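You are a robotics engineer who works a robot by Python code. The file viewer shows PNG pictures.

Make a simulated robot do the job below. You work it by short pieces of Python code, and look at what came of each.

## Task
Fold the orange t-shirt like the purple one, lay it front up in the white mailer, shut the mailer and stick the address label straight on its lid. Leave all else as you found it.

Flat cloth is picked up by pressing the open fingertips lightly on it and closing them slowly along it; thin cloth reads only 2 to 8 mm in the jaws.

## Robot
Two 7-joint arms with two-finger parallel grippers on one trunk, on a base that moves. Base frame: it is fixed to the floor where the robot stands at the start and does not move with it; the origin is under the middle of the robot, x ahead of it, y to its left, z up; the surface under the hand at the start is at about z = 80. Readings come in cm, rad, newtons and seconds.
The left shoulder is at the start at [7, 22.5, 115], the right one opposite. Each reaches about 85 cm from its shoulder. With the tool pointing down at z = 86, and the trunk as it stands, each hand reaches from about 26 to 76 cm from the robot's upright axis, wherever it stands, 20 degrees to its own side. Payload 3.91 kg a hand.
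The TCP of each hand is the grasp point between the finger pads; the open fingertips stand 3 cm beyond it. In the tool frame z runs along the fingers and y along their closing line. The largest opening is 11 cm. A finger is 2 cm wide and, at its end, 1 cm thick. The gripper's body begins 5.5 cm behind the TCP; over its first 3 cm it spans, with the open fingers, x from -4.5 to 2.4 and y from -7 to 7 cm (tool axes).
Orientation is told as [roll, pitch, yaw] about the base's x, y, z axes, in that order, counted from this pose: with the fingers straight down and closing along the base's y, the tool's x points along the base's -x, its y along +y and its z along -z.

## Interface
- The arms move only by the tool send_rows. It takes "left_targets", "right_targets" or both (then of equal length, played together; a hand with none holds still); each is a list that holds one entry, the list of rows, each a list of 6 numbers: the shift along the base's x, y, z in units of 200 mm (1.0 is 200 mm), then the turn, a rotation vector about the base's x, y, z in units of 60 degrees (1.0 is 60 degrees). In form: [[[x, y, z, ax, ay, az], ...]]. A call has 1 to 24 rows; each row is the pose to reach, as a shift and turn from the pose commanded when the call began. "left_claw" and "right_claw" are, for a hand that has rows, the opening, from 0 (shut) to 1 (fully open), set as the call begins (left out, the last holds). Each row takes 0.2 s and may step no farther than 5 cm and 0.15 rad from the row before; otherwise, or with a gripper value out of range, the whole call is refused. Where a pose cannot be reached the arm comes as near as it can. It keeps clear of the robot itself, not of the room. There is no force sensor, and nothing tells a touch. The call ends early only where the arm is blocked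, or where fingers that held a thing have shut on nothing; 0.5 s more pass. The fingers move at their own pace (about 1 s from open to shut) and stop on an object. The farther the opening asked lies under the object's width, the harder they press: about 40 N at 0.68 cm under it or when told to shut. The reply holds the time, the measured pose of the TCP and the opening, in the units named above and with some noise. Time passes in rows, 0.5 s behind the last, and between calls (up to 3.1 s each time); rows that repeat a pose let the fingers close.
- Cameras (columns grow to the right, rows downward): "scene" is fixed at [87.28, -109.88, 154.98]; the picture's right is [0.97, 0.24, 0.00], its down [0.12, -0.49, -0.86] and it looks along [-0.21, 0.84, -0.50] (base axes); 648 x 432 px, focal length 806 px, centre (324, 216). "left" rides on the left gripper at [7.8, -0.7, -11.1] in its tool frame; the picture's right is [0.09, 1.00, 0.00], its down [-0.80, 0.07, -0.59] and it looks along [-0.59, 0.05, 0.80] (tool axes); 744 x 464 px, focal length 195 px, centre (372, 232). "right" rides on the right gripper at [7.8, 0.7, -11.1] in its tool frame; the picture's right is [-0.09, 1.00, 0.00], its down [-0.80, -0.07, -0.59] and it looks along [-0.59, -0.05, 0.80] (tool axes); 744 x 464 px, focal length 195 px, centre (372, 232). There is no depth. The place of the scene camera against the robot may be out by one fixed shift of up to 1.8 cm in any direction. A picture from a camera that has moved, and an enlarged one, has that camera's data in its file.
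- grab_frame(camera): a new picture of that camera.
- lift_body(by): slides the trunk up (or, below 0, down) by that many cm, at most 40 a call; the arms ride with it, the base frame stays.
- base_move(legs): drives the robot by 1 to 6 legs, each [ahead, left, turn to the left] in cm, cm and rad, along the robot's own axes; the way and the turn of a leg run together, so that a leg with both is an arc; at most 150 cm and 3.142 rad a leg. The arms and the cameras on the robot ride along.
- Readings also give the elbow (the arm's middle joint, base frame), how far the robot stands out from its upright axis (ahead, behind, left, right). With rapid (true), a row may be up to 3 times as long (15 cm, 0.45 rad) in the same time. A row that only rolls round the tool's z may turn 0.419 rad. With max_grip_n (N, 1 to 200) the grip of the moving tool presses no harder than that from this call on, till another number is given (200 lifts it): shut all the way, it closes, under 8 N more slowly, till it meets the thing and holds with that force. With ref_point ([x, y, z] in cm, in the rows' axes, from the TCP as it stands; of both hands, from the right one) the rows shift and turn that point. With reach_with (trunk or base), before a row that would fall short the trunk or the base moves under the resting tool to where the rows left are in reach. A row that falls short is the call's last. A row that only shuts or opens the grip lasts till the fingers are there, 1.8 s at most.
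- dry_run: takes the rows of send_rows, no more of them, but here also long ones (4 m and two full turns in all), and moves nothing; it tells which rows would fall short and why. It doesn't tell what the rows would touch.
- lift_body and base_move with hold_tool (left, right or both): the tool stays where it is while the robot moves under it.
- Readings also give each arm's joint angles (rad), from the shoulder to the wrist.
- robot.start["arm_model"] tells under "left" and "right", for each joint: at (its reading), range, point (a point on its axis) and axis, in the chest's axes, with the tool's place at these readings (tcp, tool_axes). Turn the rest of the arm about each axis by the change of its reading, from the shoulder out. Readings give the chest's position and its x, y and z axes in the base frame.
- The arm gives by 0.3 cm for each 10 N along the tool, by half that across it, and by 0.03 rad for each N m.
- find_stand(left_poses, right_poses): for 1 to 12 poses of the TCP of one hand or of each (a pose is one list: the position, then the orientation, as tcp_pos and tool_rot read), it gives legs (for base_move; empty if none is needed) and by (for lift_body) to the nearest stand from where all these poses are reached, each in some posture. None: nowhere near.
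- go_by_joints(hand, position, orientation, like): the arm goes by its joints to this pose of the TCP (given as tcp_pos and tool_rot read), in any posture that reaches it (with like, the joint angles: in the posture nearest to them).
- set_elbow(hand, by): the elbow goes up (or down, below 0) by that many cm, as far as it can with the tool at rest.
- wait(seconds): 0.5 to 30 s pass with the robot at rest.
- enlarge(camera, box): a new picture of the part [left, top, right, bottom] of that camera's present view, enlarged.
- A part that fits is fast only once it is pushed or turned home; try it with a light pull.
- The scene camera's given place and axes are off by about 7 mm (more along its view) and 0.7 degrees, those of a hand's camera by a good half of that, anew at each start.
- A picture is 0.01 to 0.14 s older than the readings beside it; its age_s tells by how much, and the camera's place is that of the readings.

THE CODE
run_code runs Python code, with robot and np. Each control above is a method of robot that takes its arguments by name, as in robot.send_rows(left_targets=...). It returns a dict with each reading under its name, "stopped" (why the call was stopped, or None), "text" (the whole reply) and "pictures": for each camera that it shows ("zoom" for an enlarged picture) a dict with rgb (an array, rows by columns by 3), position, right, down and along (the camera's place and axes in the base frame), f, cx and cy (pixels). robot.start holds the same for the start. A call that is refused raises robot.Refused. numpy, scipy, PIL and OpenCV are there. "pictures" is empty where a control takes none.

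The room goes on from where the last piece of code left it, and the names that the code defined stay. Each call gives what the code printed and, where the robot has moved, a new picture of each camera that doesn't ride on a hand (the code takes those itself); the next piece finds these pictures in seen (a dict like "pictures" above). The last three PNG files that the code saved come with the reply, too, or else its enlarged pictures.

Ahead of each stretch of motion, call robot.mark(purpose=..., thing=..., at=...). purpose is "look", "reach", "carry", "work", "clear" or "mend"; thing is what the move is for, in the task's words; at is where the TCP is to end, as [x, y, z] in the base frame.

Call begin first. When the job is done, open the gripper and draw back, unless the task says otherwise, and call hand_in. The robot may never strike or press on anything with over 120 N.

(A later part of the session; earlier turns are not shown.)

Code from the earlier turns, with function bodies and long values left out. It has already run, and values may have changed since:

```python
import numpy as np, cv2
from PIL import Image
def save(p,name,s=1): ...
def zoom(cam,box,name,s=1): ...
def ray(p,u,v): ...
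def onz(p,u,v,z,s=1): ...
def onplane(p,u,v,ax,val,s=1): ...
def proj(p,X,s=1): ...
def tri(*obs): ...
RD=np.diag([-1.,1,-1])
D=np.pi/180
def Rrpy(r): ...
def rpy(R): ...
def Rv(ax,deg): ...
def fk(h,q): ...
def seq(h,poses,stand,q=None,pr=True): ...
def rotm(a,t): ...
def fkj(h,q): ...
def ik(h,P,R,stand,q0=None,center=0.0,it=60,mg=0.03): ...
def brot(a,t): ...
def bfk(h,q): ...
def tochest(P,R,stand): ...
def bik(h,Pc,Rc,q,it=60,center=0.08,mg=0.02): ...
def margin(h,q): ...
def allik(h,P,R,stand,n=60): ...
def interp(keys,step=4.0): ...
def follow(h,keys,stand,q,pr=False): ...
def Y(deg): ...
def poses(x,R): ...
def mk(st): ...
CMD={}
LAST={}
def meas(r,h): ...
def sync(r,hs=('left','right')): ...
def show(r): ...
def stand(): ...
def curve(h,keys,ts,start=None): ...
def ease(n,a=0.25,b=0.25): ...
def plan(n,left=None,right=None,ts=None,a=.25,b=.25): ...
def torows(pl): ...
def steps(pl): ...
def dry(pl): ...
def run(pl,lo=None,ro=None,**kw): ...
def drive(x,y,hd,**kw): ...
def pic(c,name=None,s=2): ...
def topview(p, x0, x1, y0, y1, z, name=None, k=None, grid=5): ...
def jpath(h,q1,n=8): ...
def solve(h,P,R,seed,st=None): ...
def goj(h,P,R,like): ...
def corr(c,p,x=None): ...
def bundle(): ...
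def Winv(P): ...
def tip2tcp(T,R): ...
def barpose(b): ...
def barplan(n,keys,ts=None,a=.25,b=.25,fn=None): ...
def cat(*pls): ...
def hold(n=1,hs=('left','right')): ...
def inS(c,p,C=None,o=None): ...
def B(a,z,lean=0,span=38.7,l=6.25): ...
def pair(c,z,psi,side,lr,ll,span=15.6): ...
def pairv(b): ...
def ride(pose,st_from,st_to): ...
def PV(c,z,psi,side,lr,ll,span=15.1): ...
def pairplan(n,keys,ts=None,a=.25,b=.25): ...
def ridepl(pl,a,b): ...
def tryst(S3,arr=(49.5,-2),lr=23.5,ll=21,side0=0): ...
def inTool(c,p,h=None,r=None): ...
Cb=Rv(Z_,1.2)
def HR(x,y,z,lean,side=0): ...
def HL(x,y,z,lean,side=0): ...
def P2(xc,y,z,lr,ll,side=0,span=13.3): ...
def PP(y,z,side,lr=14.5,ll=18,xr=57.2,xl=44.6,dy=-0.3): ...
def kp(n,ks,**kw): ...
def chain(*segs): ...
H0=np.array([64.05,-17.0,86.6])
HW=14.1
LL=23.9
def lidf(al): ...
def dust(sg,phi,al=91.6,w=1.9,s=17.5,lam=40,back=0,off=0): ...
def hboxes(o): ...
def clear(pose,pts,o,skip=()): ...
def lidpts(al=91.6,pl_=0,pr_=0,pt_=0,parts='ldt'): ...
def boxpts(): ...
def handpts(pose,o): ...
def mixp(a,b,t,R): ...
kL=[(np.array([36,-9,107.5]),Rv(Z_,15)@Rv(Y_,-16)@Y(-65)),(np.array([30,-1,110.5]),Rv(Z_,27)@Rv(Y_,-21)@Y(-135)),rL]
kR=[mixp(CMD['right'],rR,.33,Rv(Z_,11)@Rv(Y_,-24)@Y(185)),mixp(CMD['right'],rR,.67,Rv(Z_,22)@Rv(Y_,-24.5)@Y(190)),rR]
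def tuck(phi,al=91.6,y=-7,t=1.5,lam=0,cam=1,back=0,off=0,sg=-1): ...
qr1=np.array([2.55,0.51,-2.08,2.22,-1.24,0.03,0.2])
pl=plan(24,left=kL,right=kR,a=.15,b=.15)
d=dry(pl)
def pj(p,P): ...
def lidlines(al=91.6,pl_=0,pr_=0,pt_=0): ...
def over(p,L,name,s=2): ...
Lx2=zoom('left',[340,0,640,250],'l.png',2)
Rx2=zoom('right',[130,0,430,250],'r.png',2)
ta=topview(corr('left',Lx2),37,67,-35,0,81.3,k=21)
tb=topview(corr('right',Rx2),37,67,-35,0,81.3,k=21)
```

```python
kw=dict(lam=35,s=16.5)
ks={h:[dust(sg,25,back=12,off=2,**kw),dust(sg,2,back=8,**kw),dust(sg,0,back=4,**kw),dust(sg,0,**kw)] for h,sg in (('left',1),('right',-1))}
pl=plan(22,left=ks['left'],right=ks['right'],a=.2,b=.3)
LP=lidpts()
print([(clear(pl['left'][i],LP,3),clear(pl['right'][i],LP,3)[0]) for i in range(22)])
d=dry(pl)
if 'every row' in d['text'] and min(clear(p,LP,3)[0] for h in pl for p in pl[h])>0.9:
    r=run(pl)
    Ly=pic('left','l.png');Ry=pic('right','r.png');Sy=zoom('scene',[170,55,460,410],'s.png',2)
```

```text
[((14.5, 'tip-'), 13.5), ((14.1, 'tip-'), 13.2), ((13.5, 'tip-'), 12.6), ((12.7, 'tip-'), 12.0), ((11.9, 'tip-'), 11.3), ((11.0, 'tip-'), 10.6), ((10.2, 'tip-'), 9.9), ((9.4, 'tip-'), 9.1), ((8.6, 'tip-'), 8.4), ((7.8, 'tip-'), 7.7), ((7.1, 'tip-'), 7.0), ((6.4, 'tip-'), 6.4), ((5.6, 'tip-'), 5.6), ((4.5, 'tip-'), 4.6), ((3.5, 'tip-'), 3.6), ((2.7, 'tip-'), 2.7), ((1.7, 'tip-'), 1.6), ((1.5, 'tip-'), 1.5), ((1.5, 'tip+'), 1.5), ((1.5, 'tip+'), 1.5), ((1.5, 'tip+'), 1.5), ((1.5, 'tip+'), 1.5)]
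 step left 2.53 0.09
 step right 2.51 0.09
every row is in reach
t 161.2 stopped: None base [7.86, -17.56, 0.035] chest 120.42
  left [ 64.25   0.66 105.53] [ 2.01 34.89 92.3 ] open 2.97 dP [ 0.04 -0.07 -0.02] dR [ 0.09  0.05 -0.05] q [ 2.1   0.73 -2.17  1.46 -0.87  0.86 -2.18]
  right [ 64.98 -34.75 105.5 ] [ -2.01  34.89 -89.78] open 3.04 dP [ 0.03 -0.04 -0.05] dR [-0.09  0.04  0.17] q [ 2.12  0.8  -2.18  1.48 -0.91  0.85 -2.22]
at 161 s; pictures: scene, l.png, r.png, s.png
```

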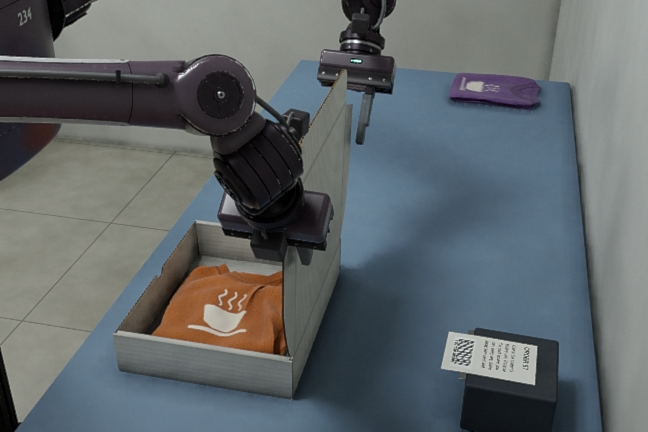

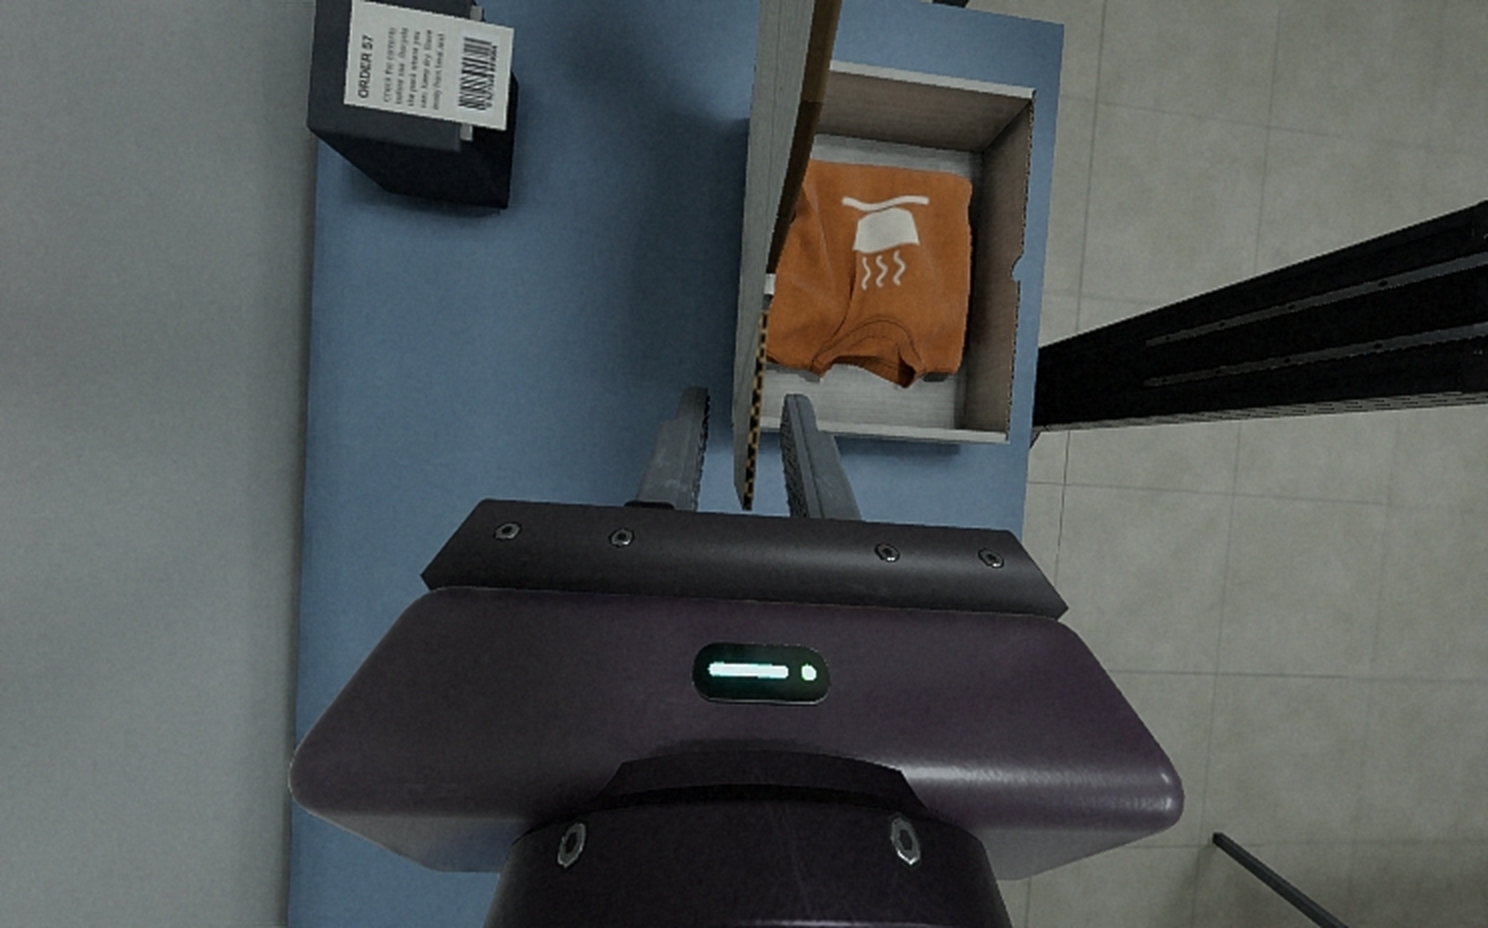

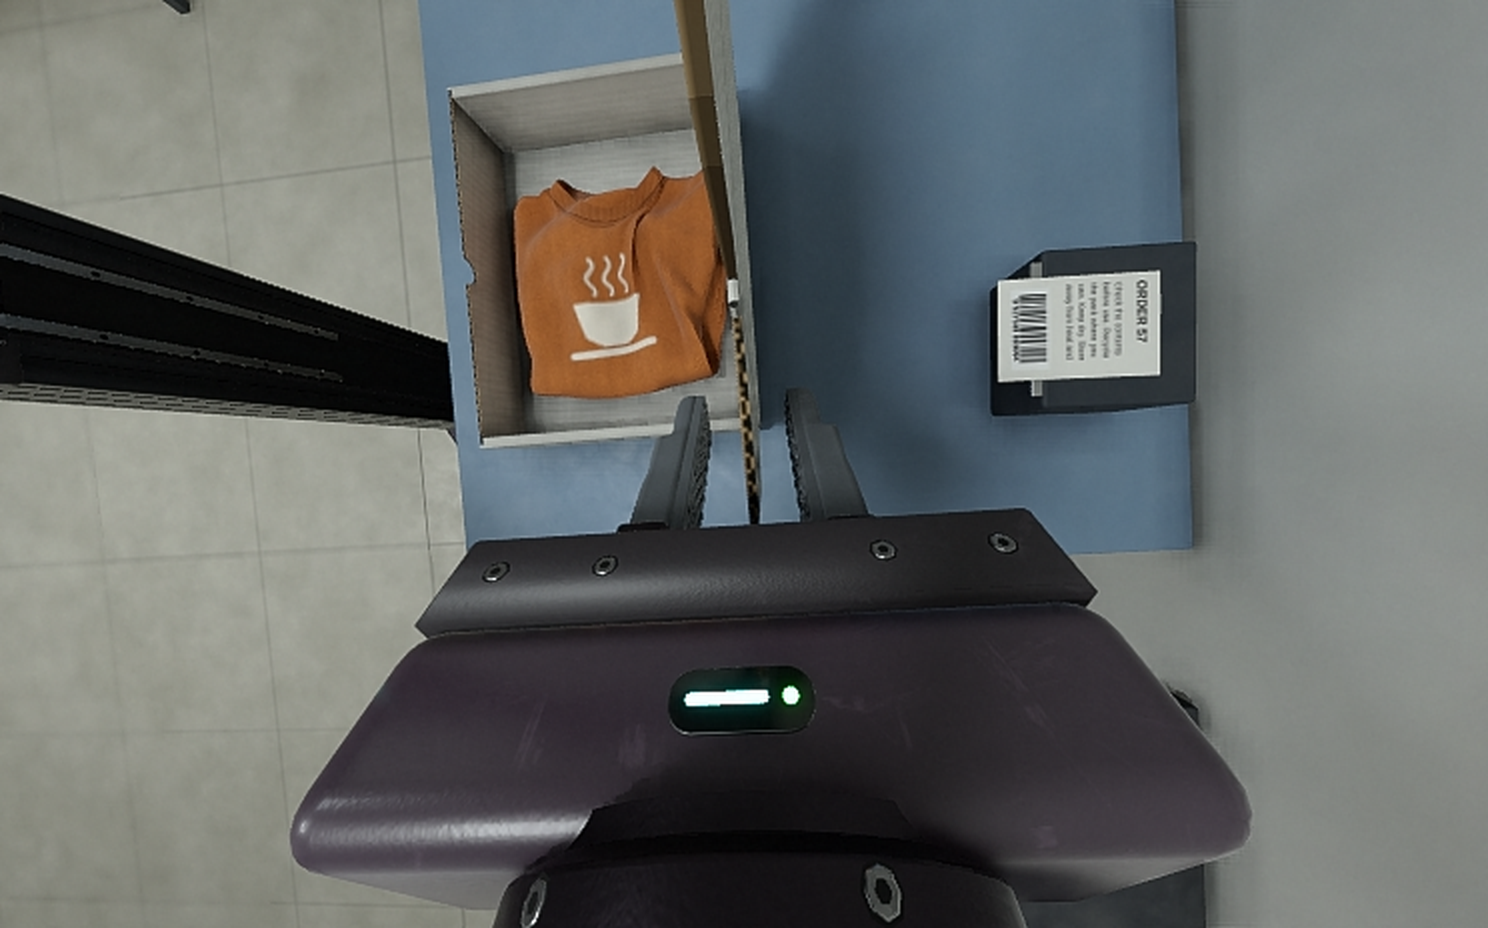

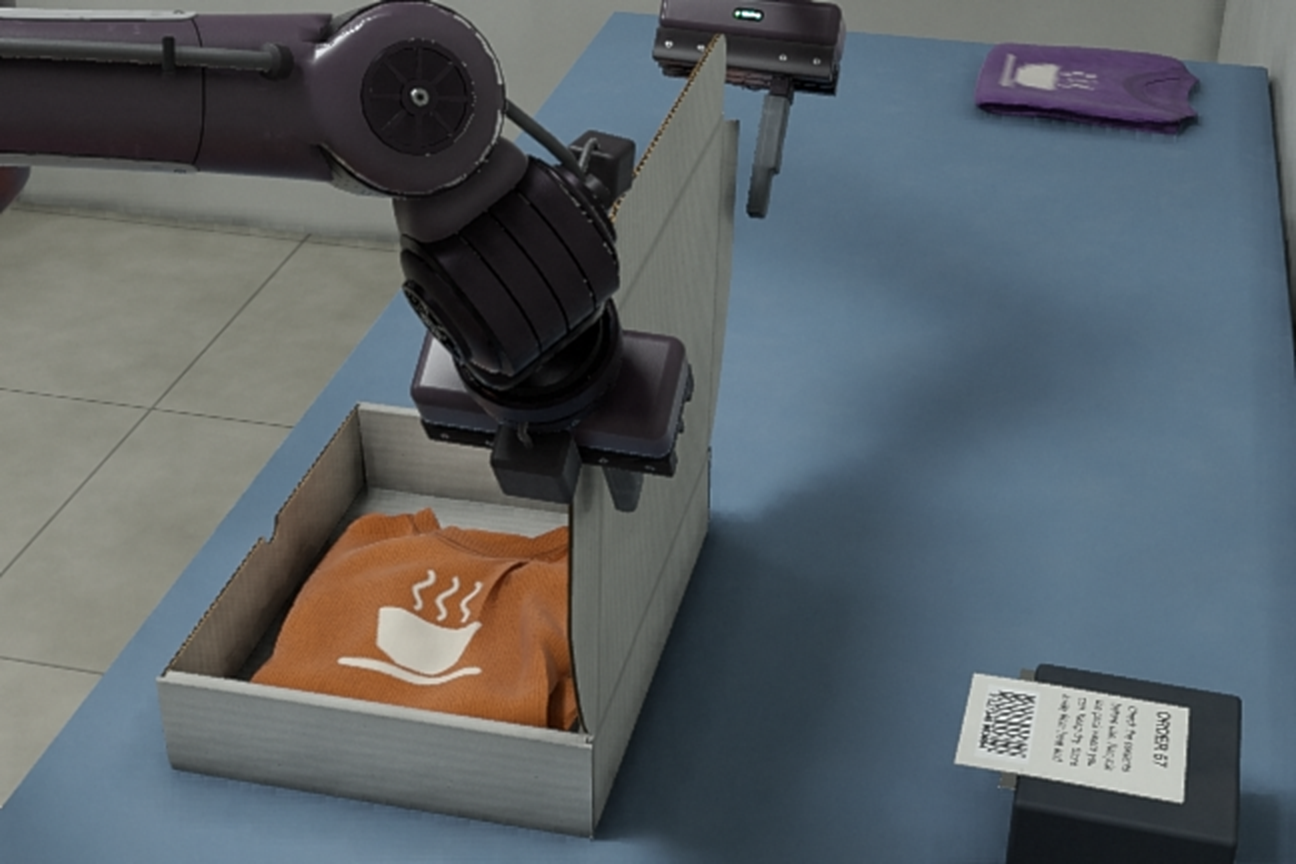

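```python
LabL=zoom('left',[145,0,275,115],'a.png',2);LabR=zoom('right',[480,110,615,220],'b.png',2);LabS=zoom('scene',[425,315,575,432],'c.png',2)
def arc(fn,a0,a1,n,a=.2,b=.25): return [fn(a0+(a1-a0)*s) for s in ease(n,a,b)]
pl=cat(hold(2,['left','right']),{'left':arc(lambda p:dust(1,p,**kw),0,112,20),'right':arc(lambda p:dust(-1,p,**kw),0,112,20)})
print(clear(pl['left'][-1],handpts(pl['right'][-1],.7),.7),clear(pl['left'][-1],lidpts(parts='lt'),.7))
d=dry(pl)
```

```text
(1.1, 'wrist') (0.6, 'tip+')
 step left 0.42 0.117
 step right 0.42 0.117
every row is in reach
at 161 s; pictures: scene, a.png, b.png, c.png
```

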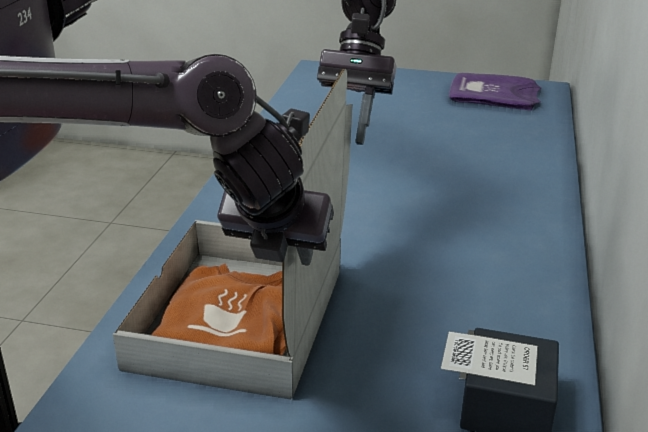

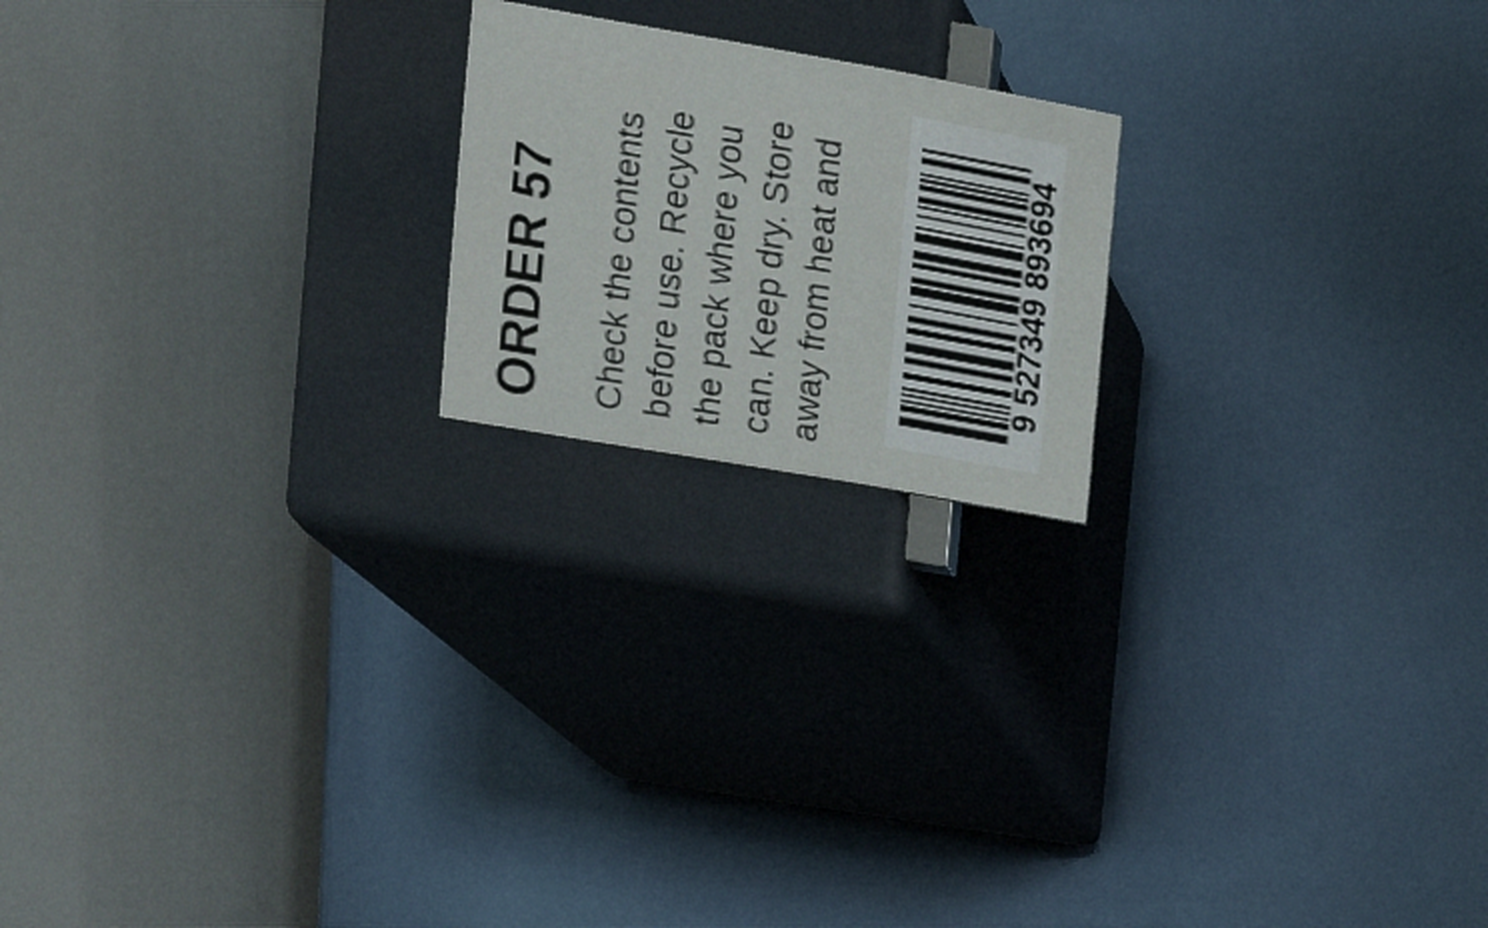

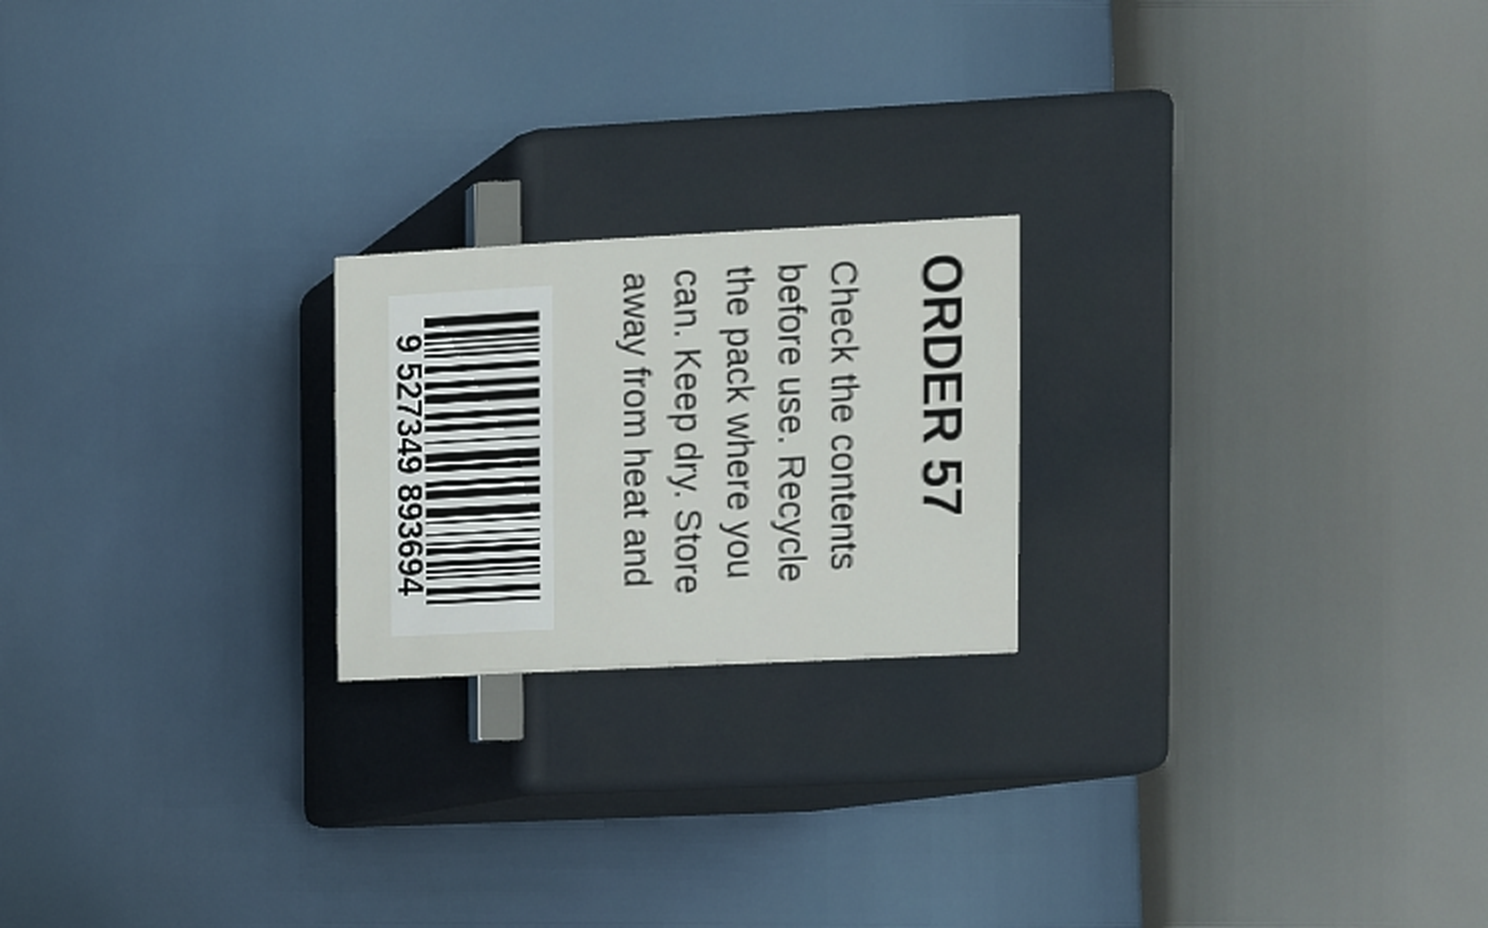

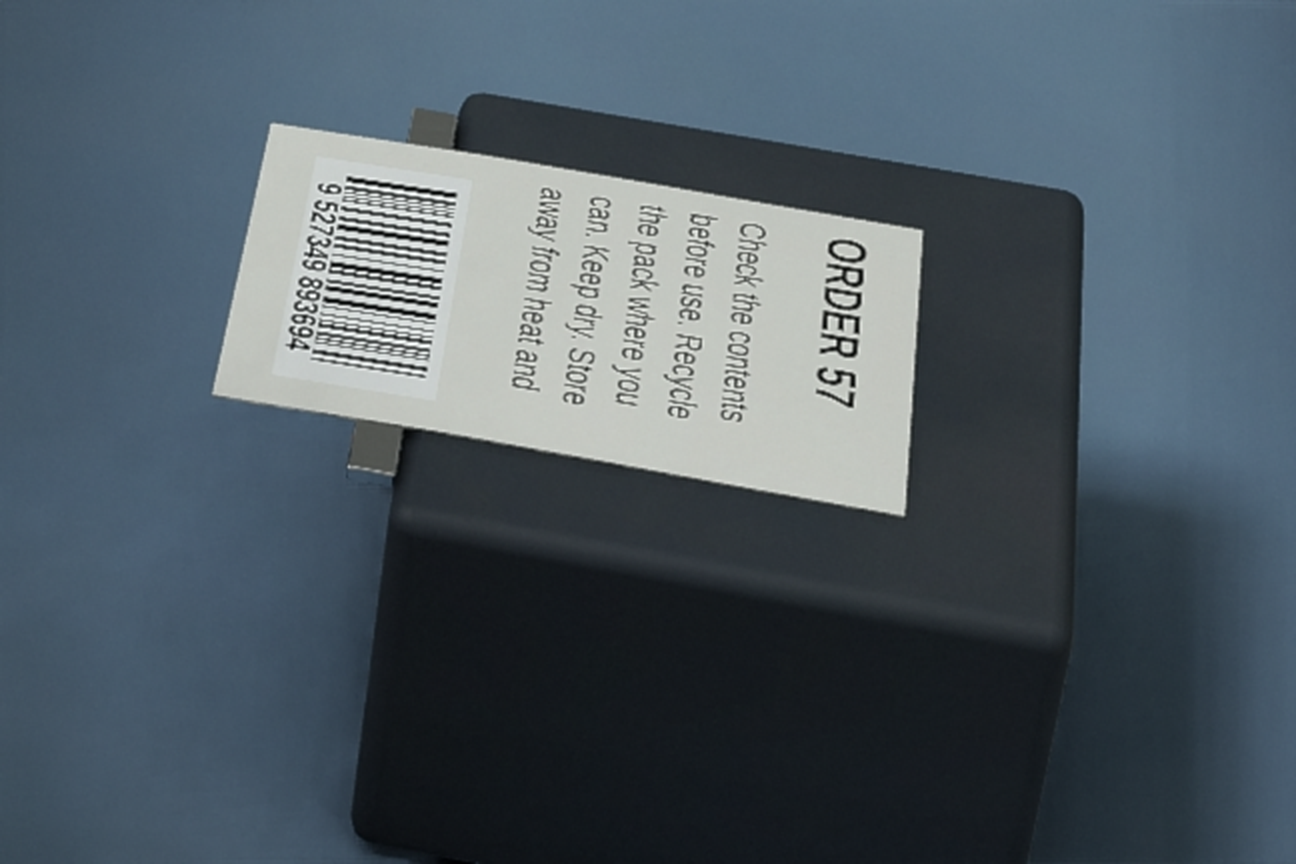

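```python
st=stand()
for P_ in (100,106,112,118):
  out={}
  for h,sg in (('left',1),('right',-1)):
    q=np.array(LAST['r'][h+'_joint angles'])
    w=follow(h,[dust(sg,p,**kw) for p in (0,30,60,90,P_)],st,q)
    _,_,C,c=tochest((0,0,0),RD,st);P,R,pts,_=bfk(h,w[2][None]);out[h]=(pts[0]@C.T+c)
  print(P_,w[2],np.round(out['left'][4:],1).tolist(),np.linalg.norm(out['left']-out['right'],axis=1).round(1))
a_,b_,c_=corr('left',LabL),corr('right',LabR),corr('scene',LabS)
LB={}
for nm,o in (('nearL',((a_,1087,523,2),(b_,334,257,2),(c_,271,123,2))),('nearR',((a_,1122,117,2),(b_,338,681,2),(c_,212,395,2))),('farL',((a_,439,416,2),(b_,1020,214,2),(c_,923,230,2))),('farR',((b_,1018,652,2),(c_,904,517,2))),('barL',((a_,945,567,2),(b_,474,183,2),(c_,413,108,2))),('barR',((a_,993,30,2),(b_,478,740,2),(c_,348,465,2)))):
    t=tri(*o);LB[nm]=t[0];print(nm,t)
```

```text
100 [ 2.13  0.62 -1.96  1.99 -1.32 -0.19 -0.05] [[47.5, -6.3, 128.4], [50.5, -5.7, 121.5], [53.4, -5.1, 116.9]] [31.  45.  54.7 74.3 22.2 23.2 24.3]
106 [ 2.18  0.53 -2.01  1.96 -1.33 -0.14  0.09] [[47.7, -8.3, 128.2], [50.8, -7.2, 121.5], [53.7, -6.2, 116.9]] [31.  45.  53.4 69.7 18.1 20.2 21.9]
112 [ 2.19  0.45 -2.03  1.91 -1.36 -0.11  0.21] [[48.1, -10.2, 128.0], [51.4, -8.6, 121.5], [54.1, -7.4, 116.9]] [31.  45.  52.1 65.4 14.3 17.3 19.7]
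118 [ 2.22  0.36 -2.09  1.86 -1.36 -0.04  0.33] [[48.5, -12.0, 127.8], [52.0, -10.0, 121.5], [54.7, -8.4, 116.9]] [31.  45.  50.6 60.4 10.6 14.6 17.5]
nearL (array([ 83.33, -22.44,  87.53]), [0.25, 0.27, 0.06])
nearR (array([ 83.2 , -30.03,  87.5 ]), [0.25, 0.28, 0.06])
farL (array([ 94.72, -22.65,  87.61]), [0.27, 0.25, 0.06])
farR (array([ 94.6 , -30.35,  87.8 ]), [0.08, 0.08])
barL (array([ 85.79, -21.3 ,  87.49]), [0.22, 0.26, 0.08])
barR (array([ 85.59, -31.23,  87.5 ]), [0.25, 0.26, 0.06])
at 161 s; pictures: none, as the robot has not moved
```

```python
pl=cat(hold(2,['left','right']),{'left':arc(lambda p:dust(1,p,**kw),0,109,19),'right':arc(lambda p:dust(-1,p,**kw),0,109,19)})
d=dry(pl)
if 'every row' in d['text']:
    robot.mark(purpose='work',thing='side flaps of the white mailer',at=[float(v) for v in pl['right'][-1][0]])
    r=run(pl,lo=0.65,ro=0.65)
    Lz=pic('left','l.png');Rz=pic('right','r.png');Sz=zoom('scene',[140,55,430,410],'s.png',2)
```

```text
step left 0.43 0.12
 step right 0.43 0.12
every row is in reach
t 164.2 stopped: stopped in row 9 (left hand): the held thing left the tool; the commanded pose is now the measured one base [7.86, -17.56, 0.035] chest 120.42
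  left [ 62.26   0.19 105.62] [  1.49  34.09 123.59] open 0.63 dP [ 1.37  4.33 -0.03] dR [ -2.01  -0.03 -77.43] q [ 2.09  0.96 -2.01  1.82 -0.87  0.37 -1.59]
  right [ 63.   -34.32 105.6 ] [  -1.38   34.49 -121.3 ] open 0.63 dP [ 1.57 -4.34 -0.05] dR [ 2.06 -0.39 77.26] q [ 2.11  1.04 -2.02  1.84 -0.89  0.37 -1.62]
clock: 164.2
left_tcp_pos: [62.26, 0.19, 105.62]
left_tool_rot: [0.026, 0.595, 2.157]
left_opening: 0.63
left_joint angles: [2.086, 0.962, -2.007, 1.82, -0.873, 0.372, -1.59]
left_elbow: [29.9, 29.2, 128.9]
right_tcp_pos: [63.0, -34.32, 105.6]
right_tool_rot: [-0.024, 0.602, -2.117]
right_opening: 0.63
right_joint angles: [2.107, 1.038, -2.023, 1.845, -0.894, 0.368, -1.618]
right_elbow: [31.5, -64.3, 128.2]
left joints allow a turn about the tool's z of: [1.571, -4.712]
right joints allow a turn about the tool's z of: [4.712, -1.571]
trunk travel left (down, up): [-69.9, 24.1]
robot x, y, heading: [7.86, -17.56, 0.035]
stands out: [59.0, 26.0, 54.0, 55.0]
chest position: [8.36, -17.71, 120.42]
chest axes: [[0.9993, 0.0361, -0.0034], [-0.0361, 0.9993, 0.0001], [0.0034, 0.0, 1.0]]
stopped in row 9 (left hand): the held thing left the tool; the commanded pose is now the measured one
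at 164 s; pictures: scene, l.png, r.png, s.png
```

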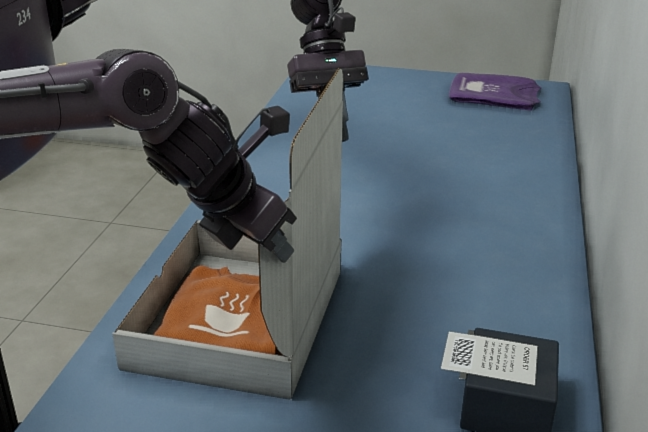

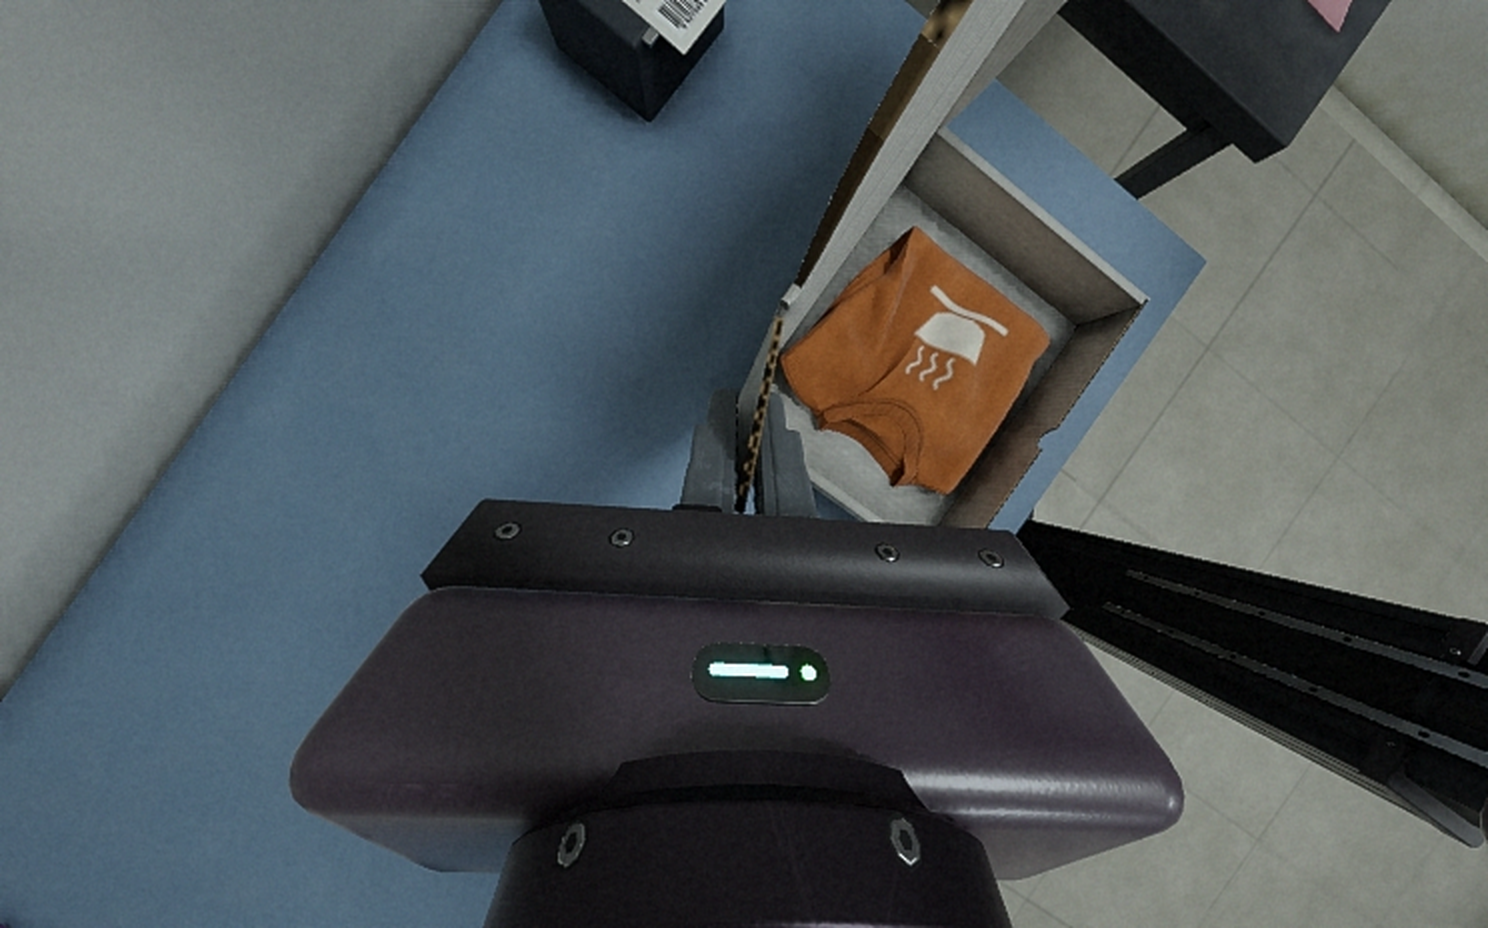

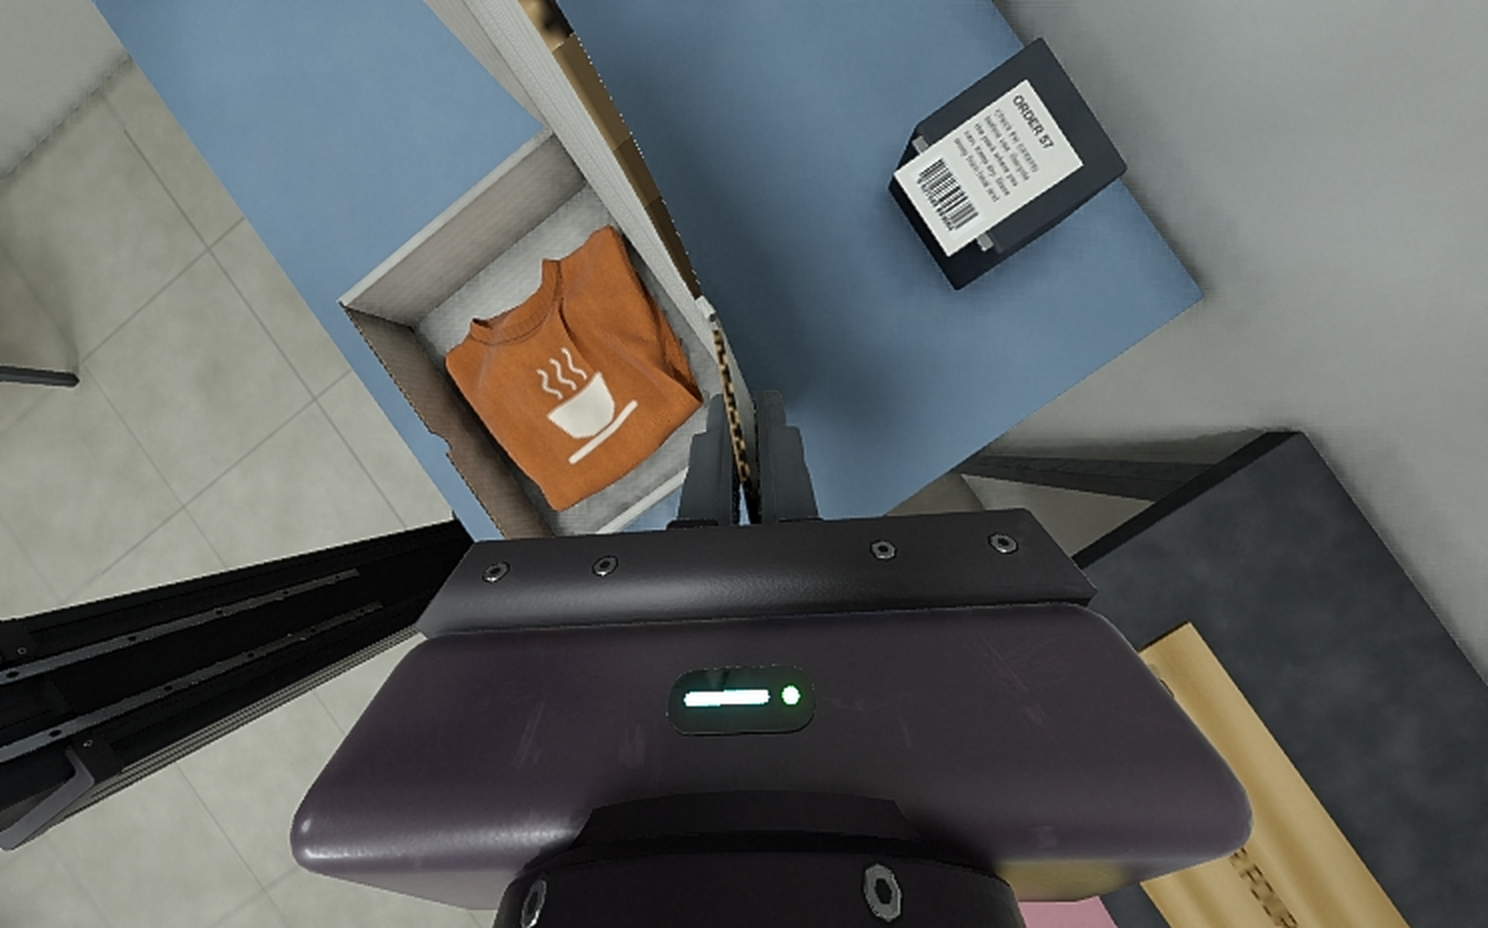

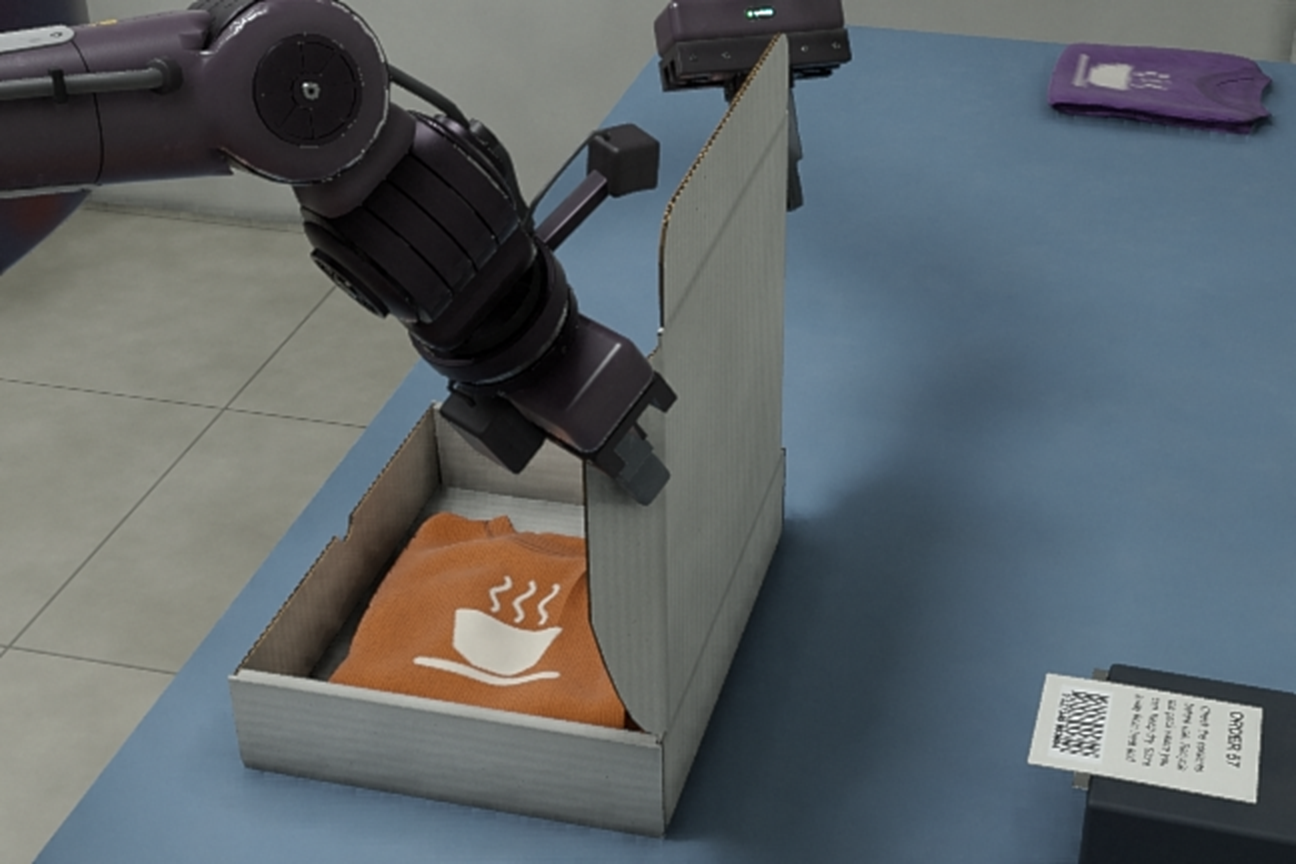

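```python
sync(r)
pl={'left':arc(lambda p:dust(1,p,**kw),31.5,109,14),'right':arc(lambda p:dust(-1,p,**kw),31.5,109,14)}
d=dry(pl)
if 'every row' in d['text']:
    r=run(pl)
    Lz=pic('left','l.png');Rz=pic('right','r.png');Sz=zoom('scene',[140,55,430,410],'s.png',2)
```

```text
step left 0.42 0.116
 step right 0.42 0.116
every row is in reach
t 167.7 stopped: None base [7.86, -17.56, 0.035] chest 120.43
  left [ 60.96  -4.02 105.62] [  -0.4    33.17 -160.31] open 0.59 dP [ 0.07  0.12 -0.03] dR [-0.28  0.23 -0.28] q [ 2.24  0.4  -2.07  1.92 -1.28 -0.07  0.18]
  right [ 61.44 -30.08 105.57] [  0.63  33.52 162.49] open 0.59 dP [ 0.01 -0.1  -0.08] dR [-0.01 -0.03 -0.06] q [ 2.27  0.46 -2.1   1.97 -1.28 -0.08  0.19]
at 168 s; pictures: scene, l.png, r.png, s.png
```

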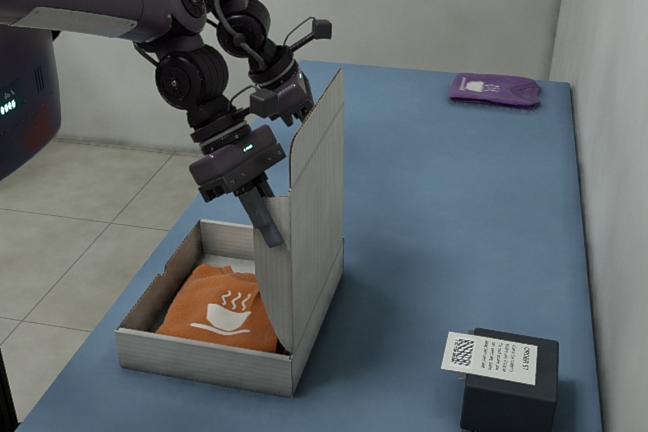

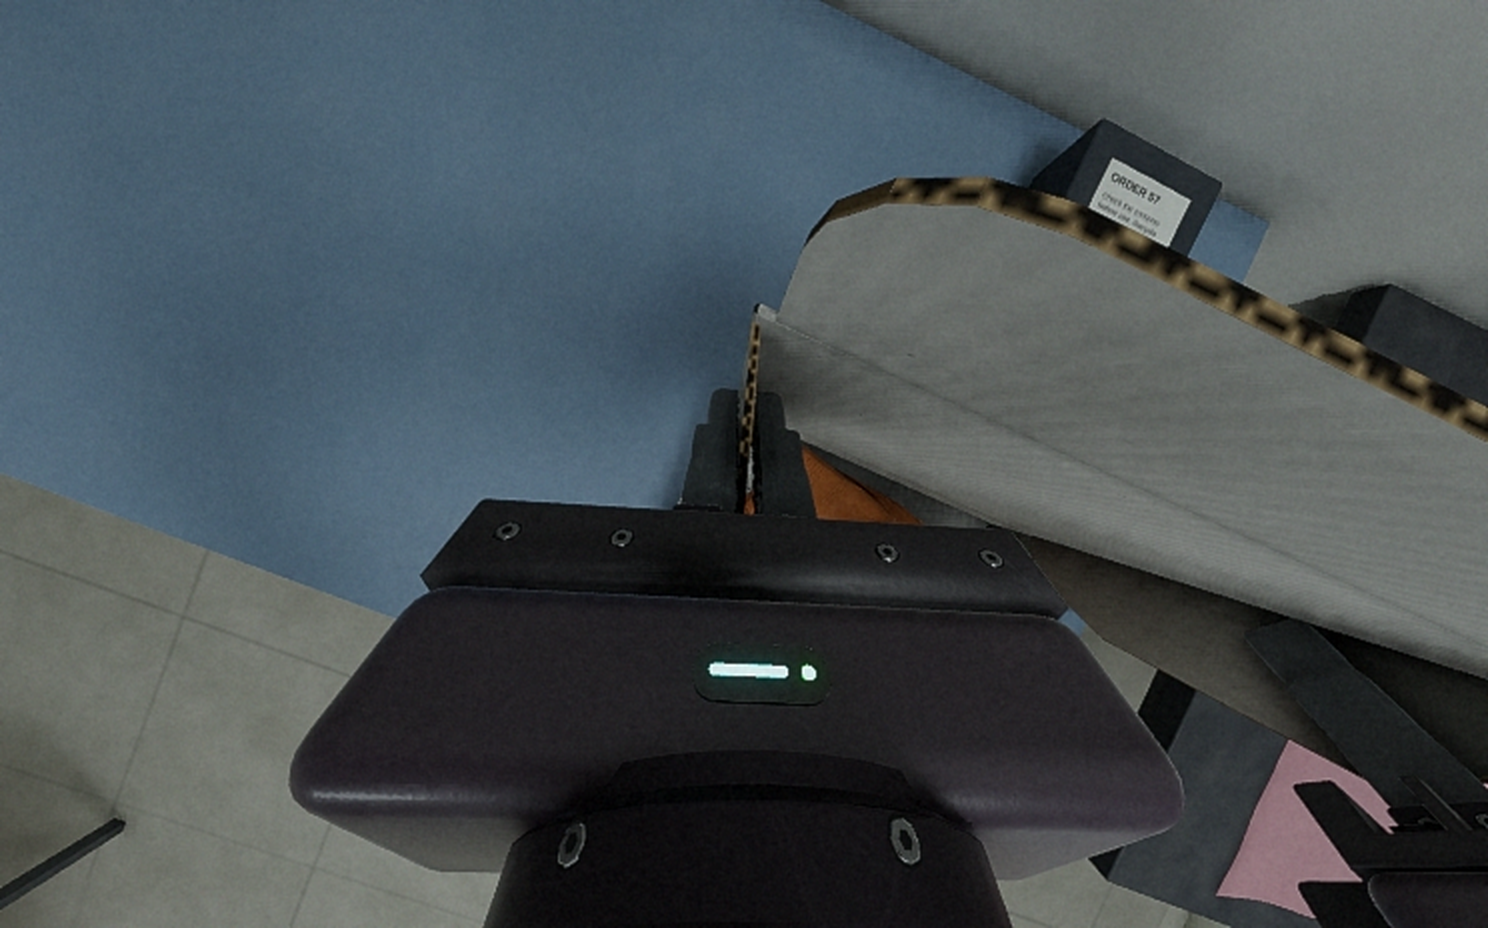

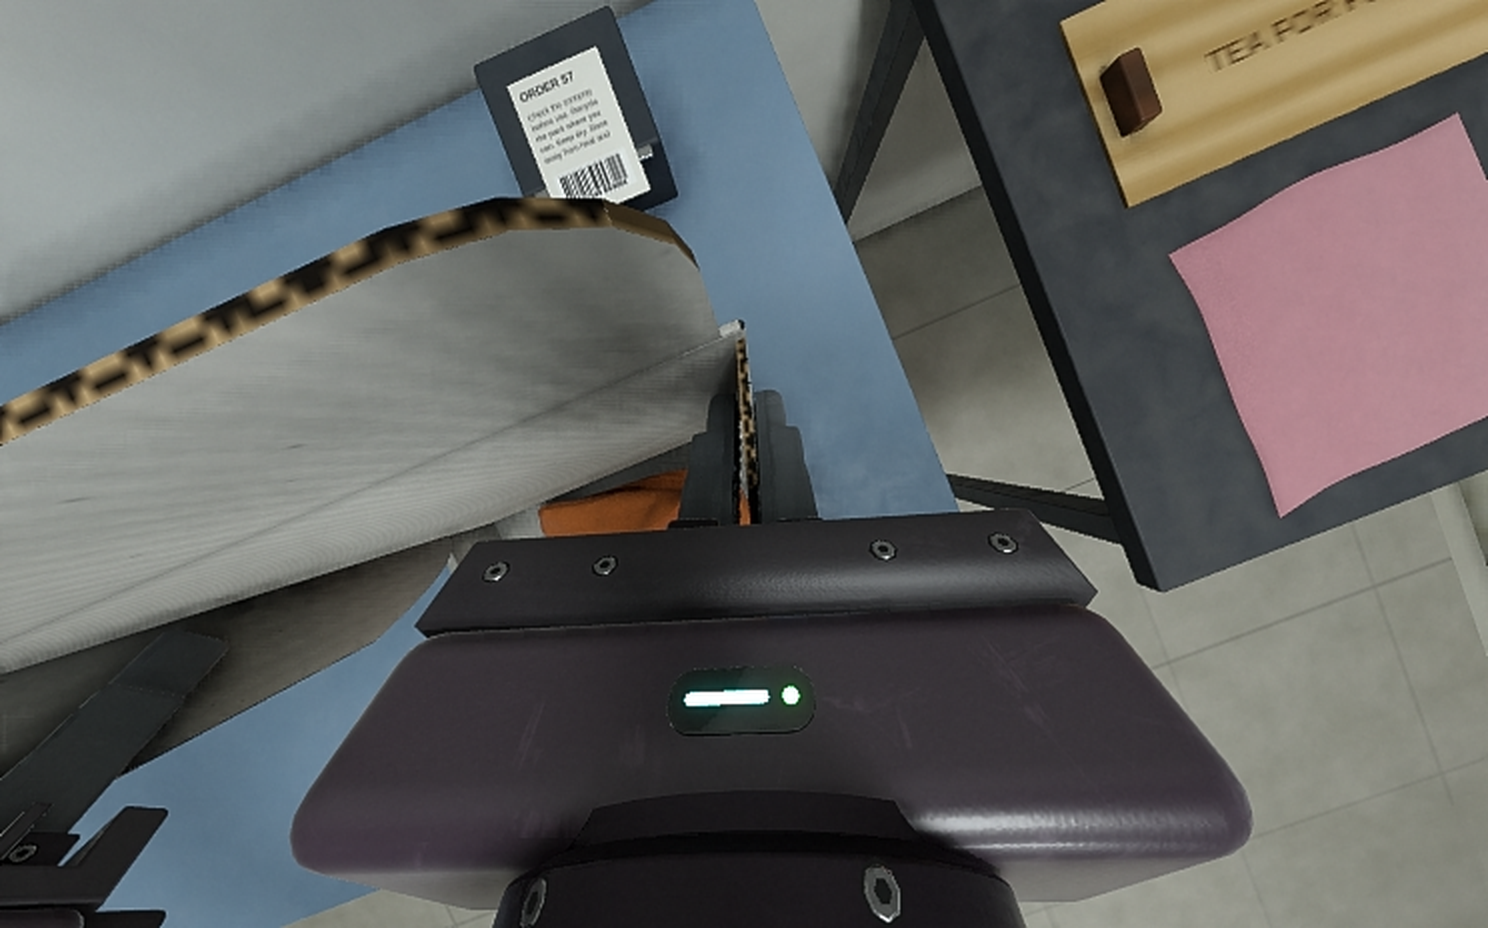

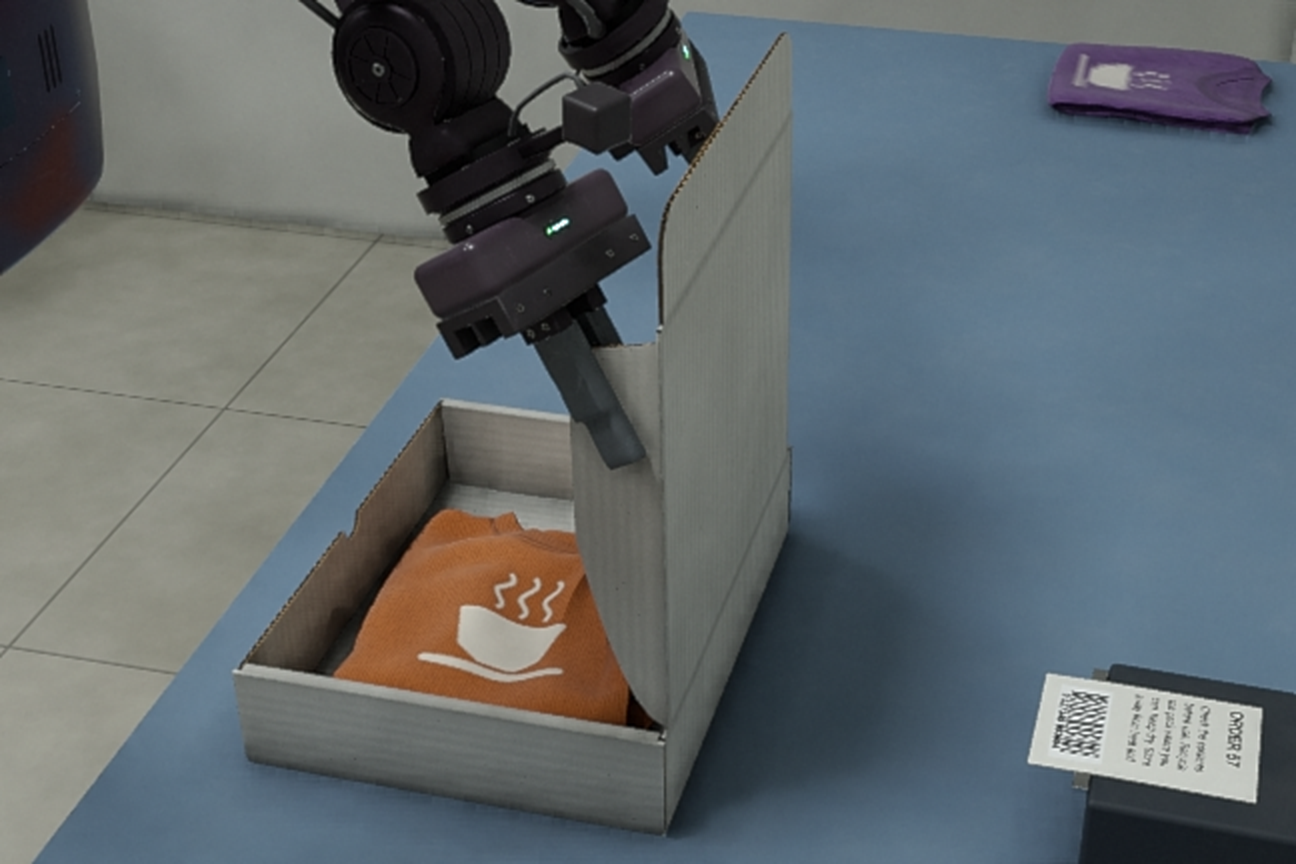

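```python
robot.mark(purpose='clear',thing='side flaps of the white mailer',at=[float(v) for v in CMD['right'][0]])
r=run(hold(1,['left','right']),lo=3.0,ro=3.0)
Lz=zoom('left',[290,120,470,290],'l.png',2);Rz=zoom('right',[280,120,460,290],'r.png',2);Sz=zoom('scene',[140,55,430,410],'s.png',2)
```

```text
t 168.4 stopped: None base [7.86, -17.56, 0.035] chest 120.43
  left [ 60.95  -4.11 105.66] [  -0.69   33.52 -160.08] open 3.04 dP [0.06 0.03 0.01] dR [ 0.06 -0.01  0.1 ] q [ 2.24  0.39 -2.07  1.92 -1.29 -0.07  0.19]
  right [ 61.41 -30.09 105.59] [  0.52  33.4  162.38] open 3.01 dP [-0.02 -0.11 -0.06] dR [ 0.11  0.05 -0.12] q [ 2.27  0.46 -2.1   1.97 -1.28 -0.08  0.19]
at 168 s; pictures: scene, l.png, r.png, s.png
```

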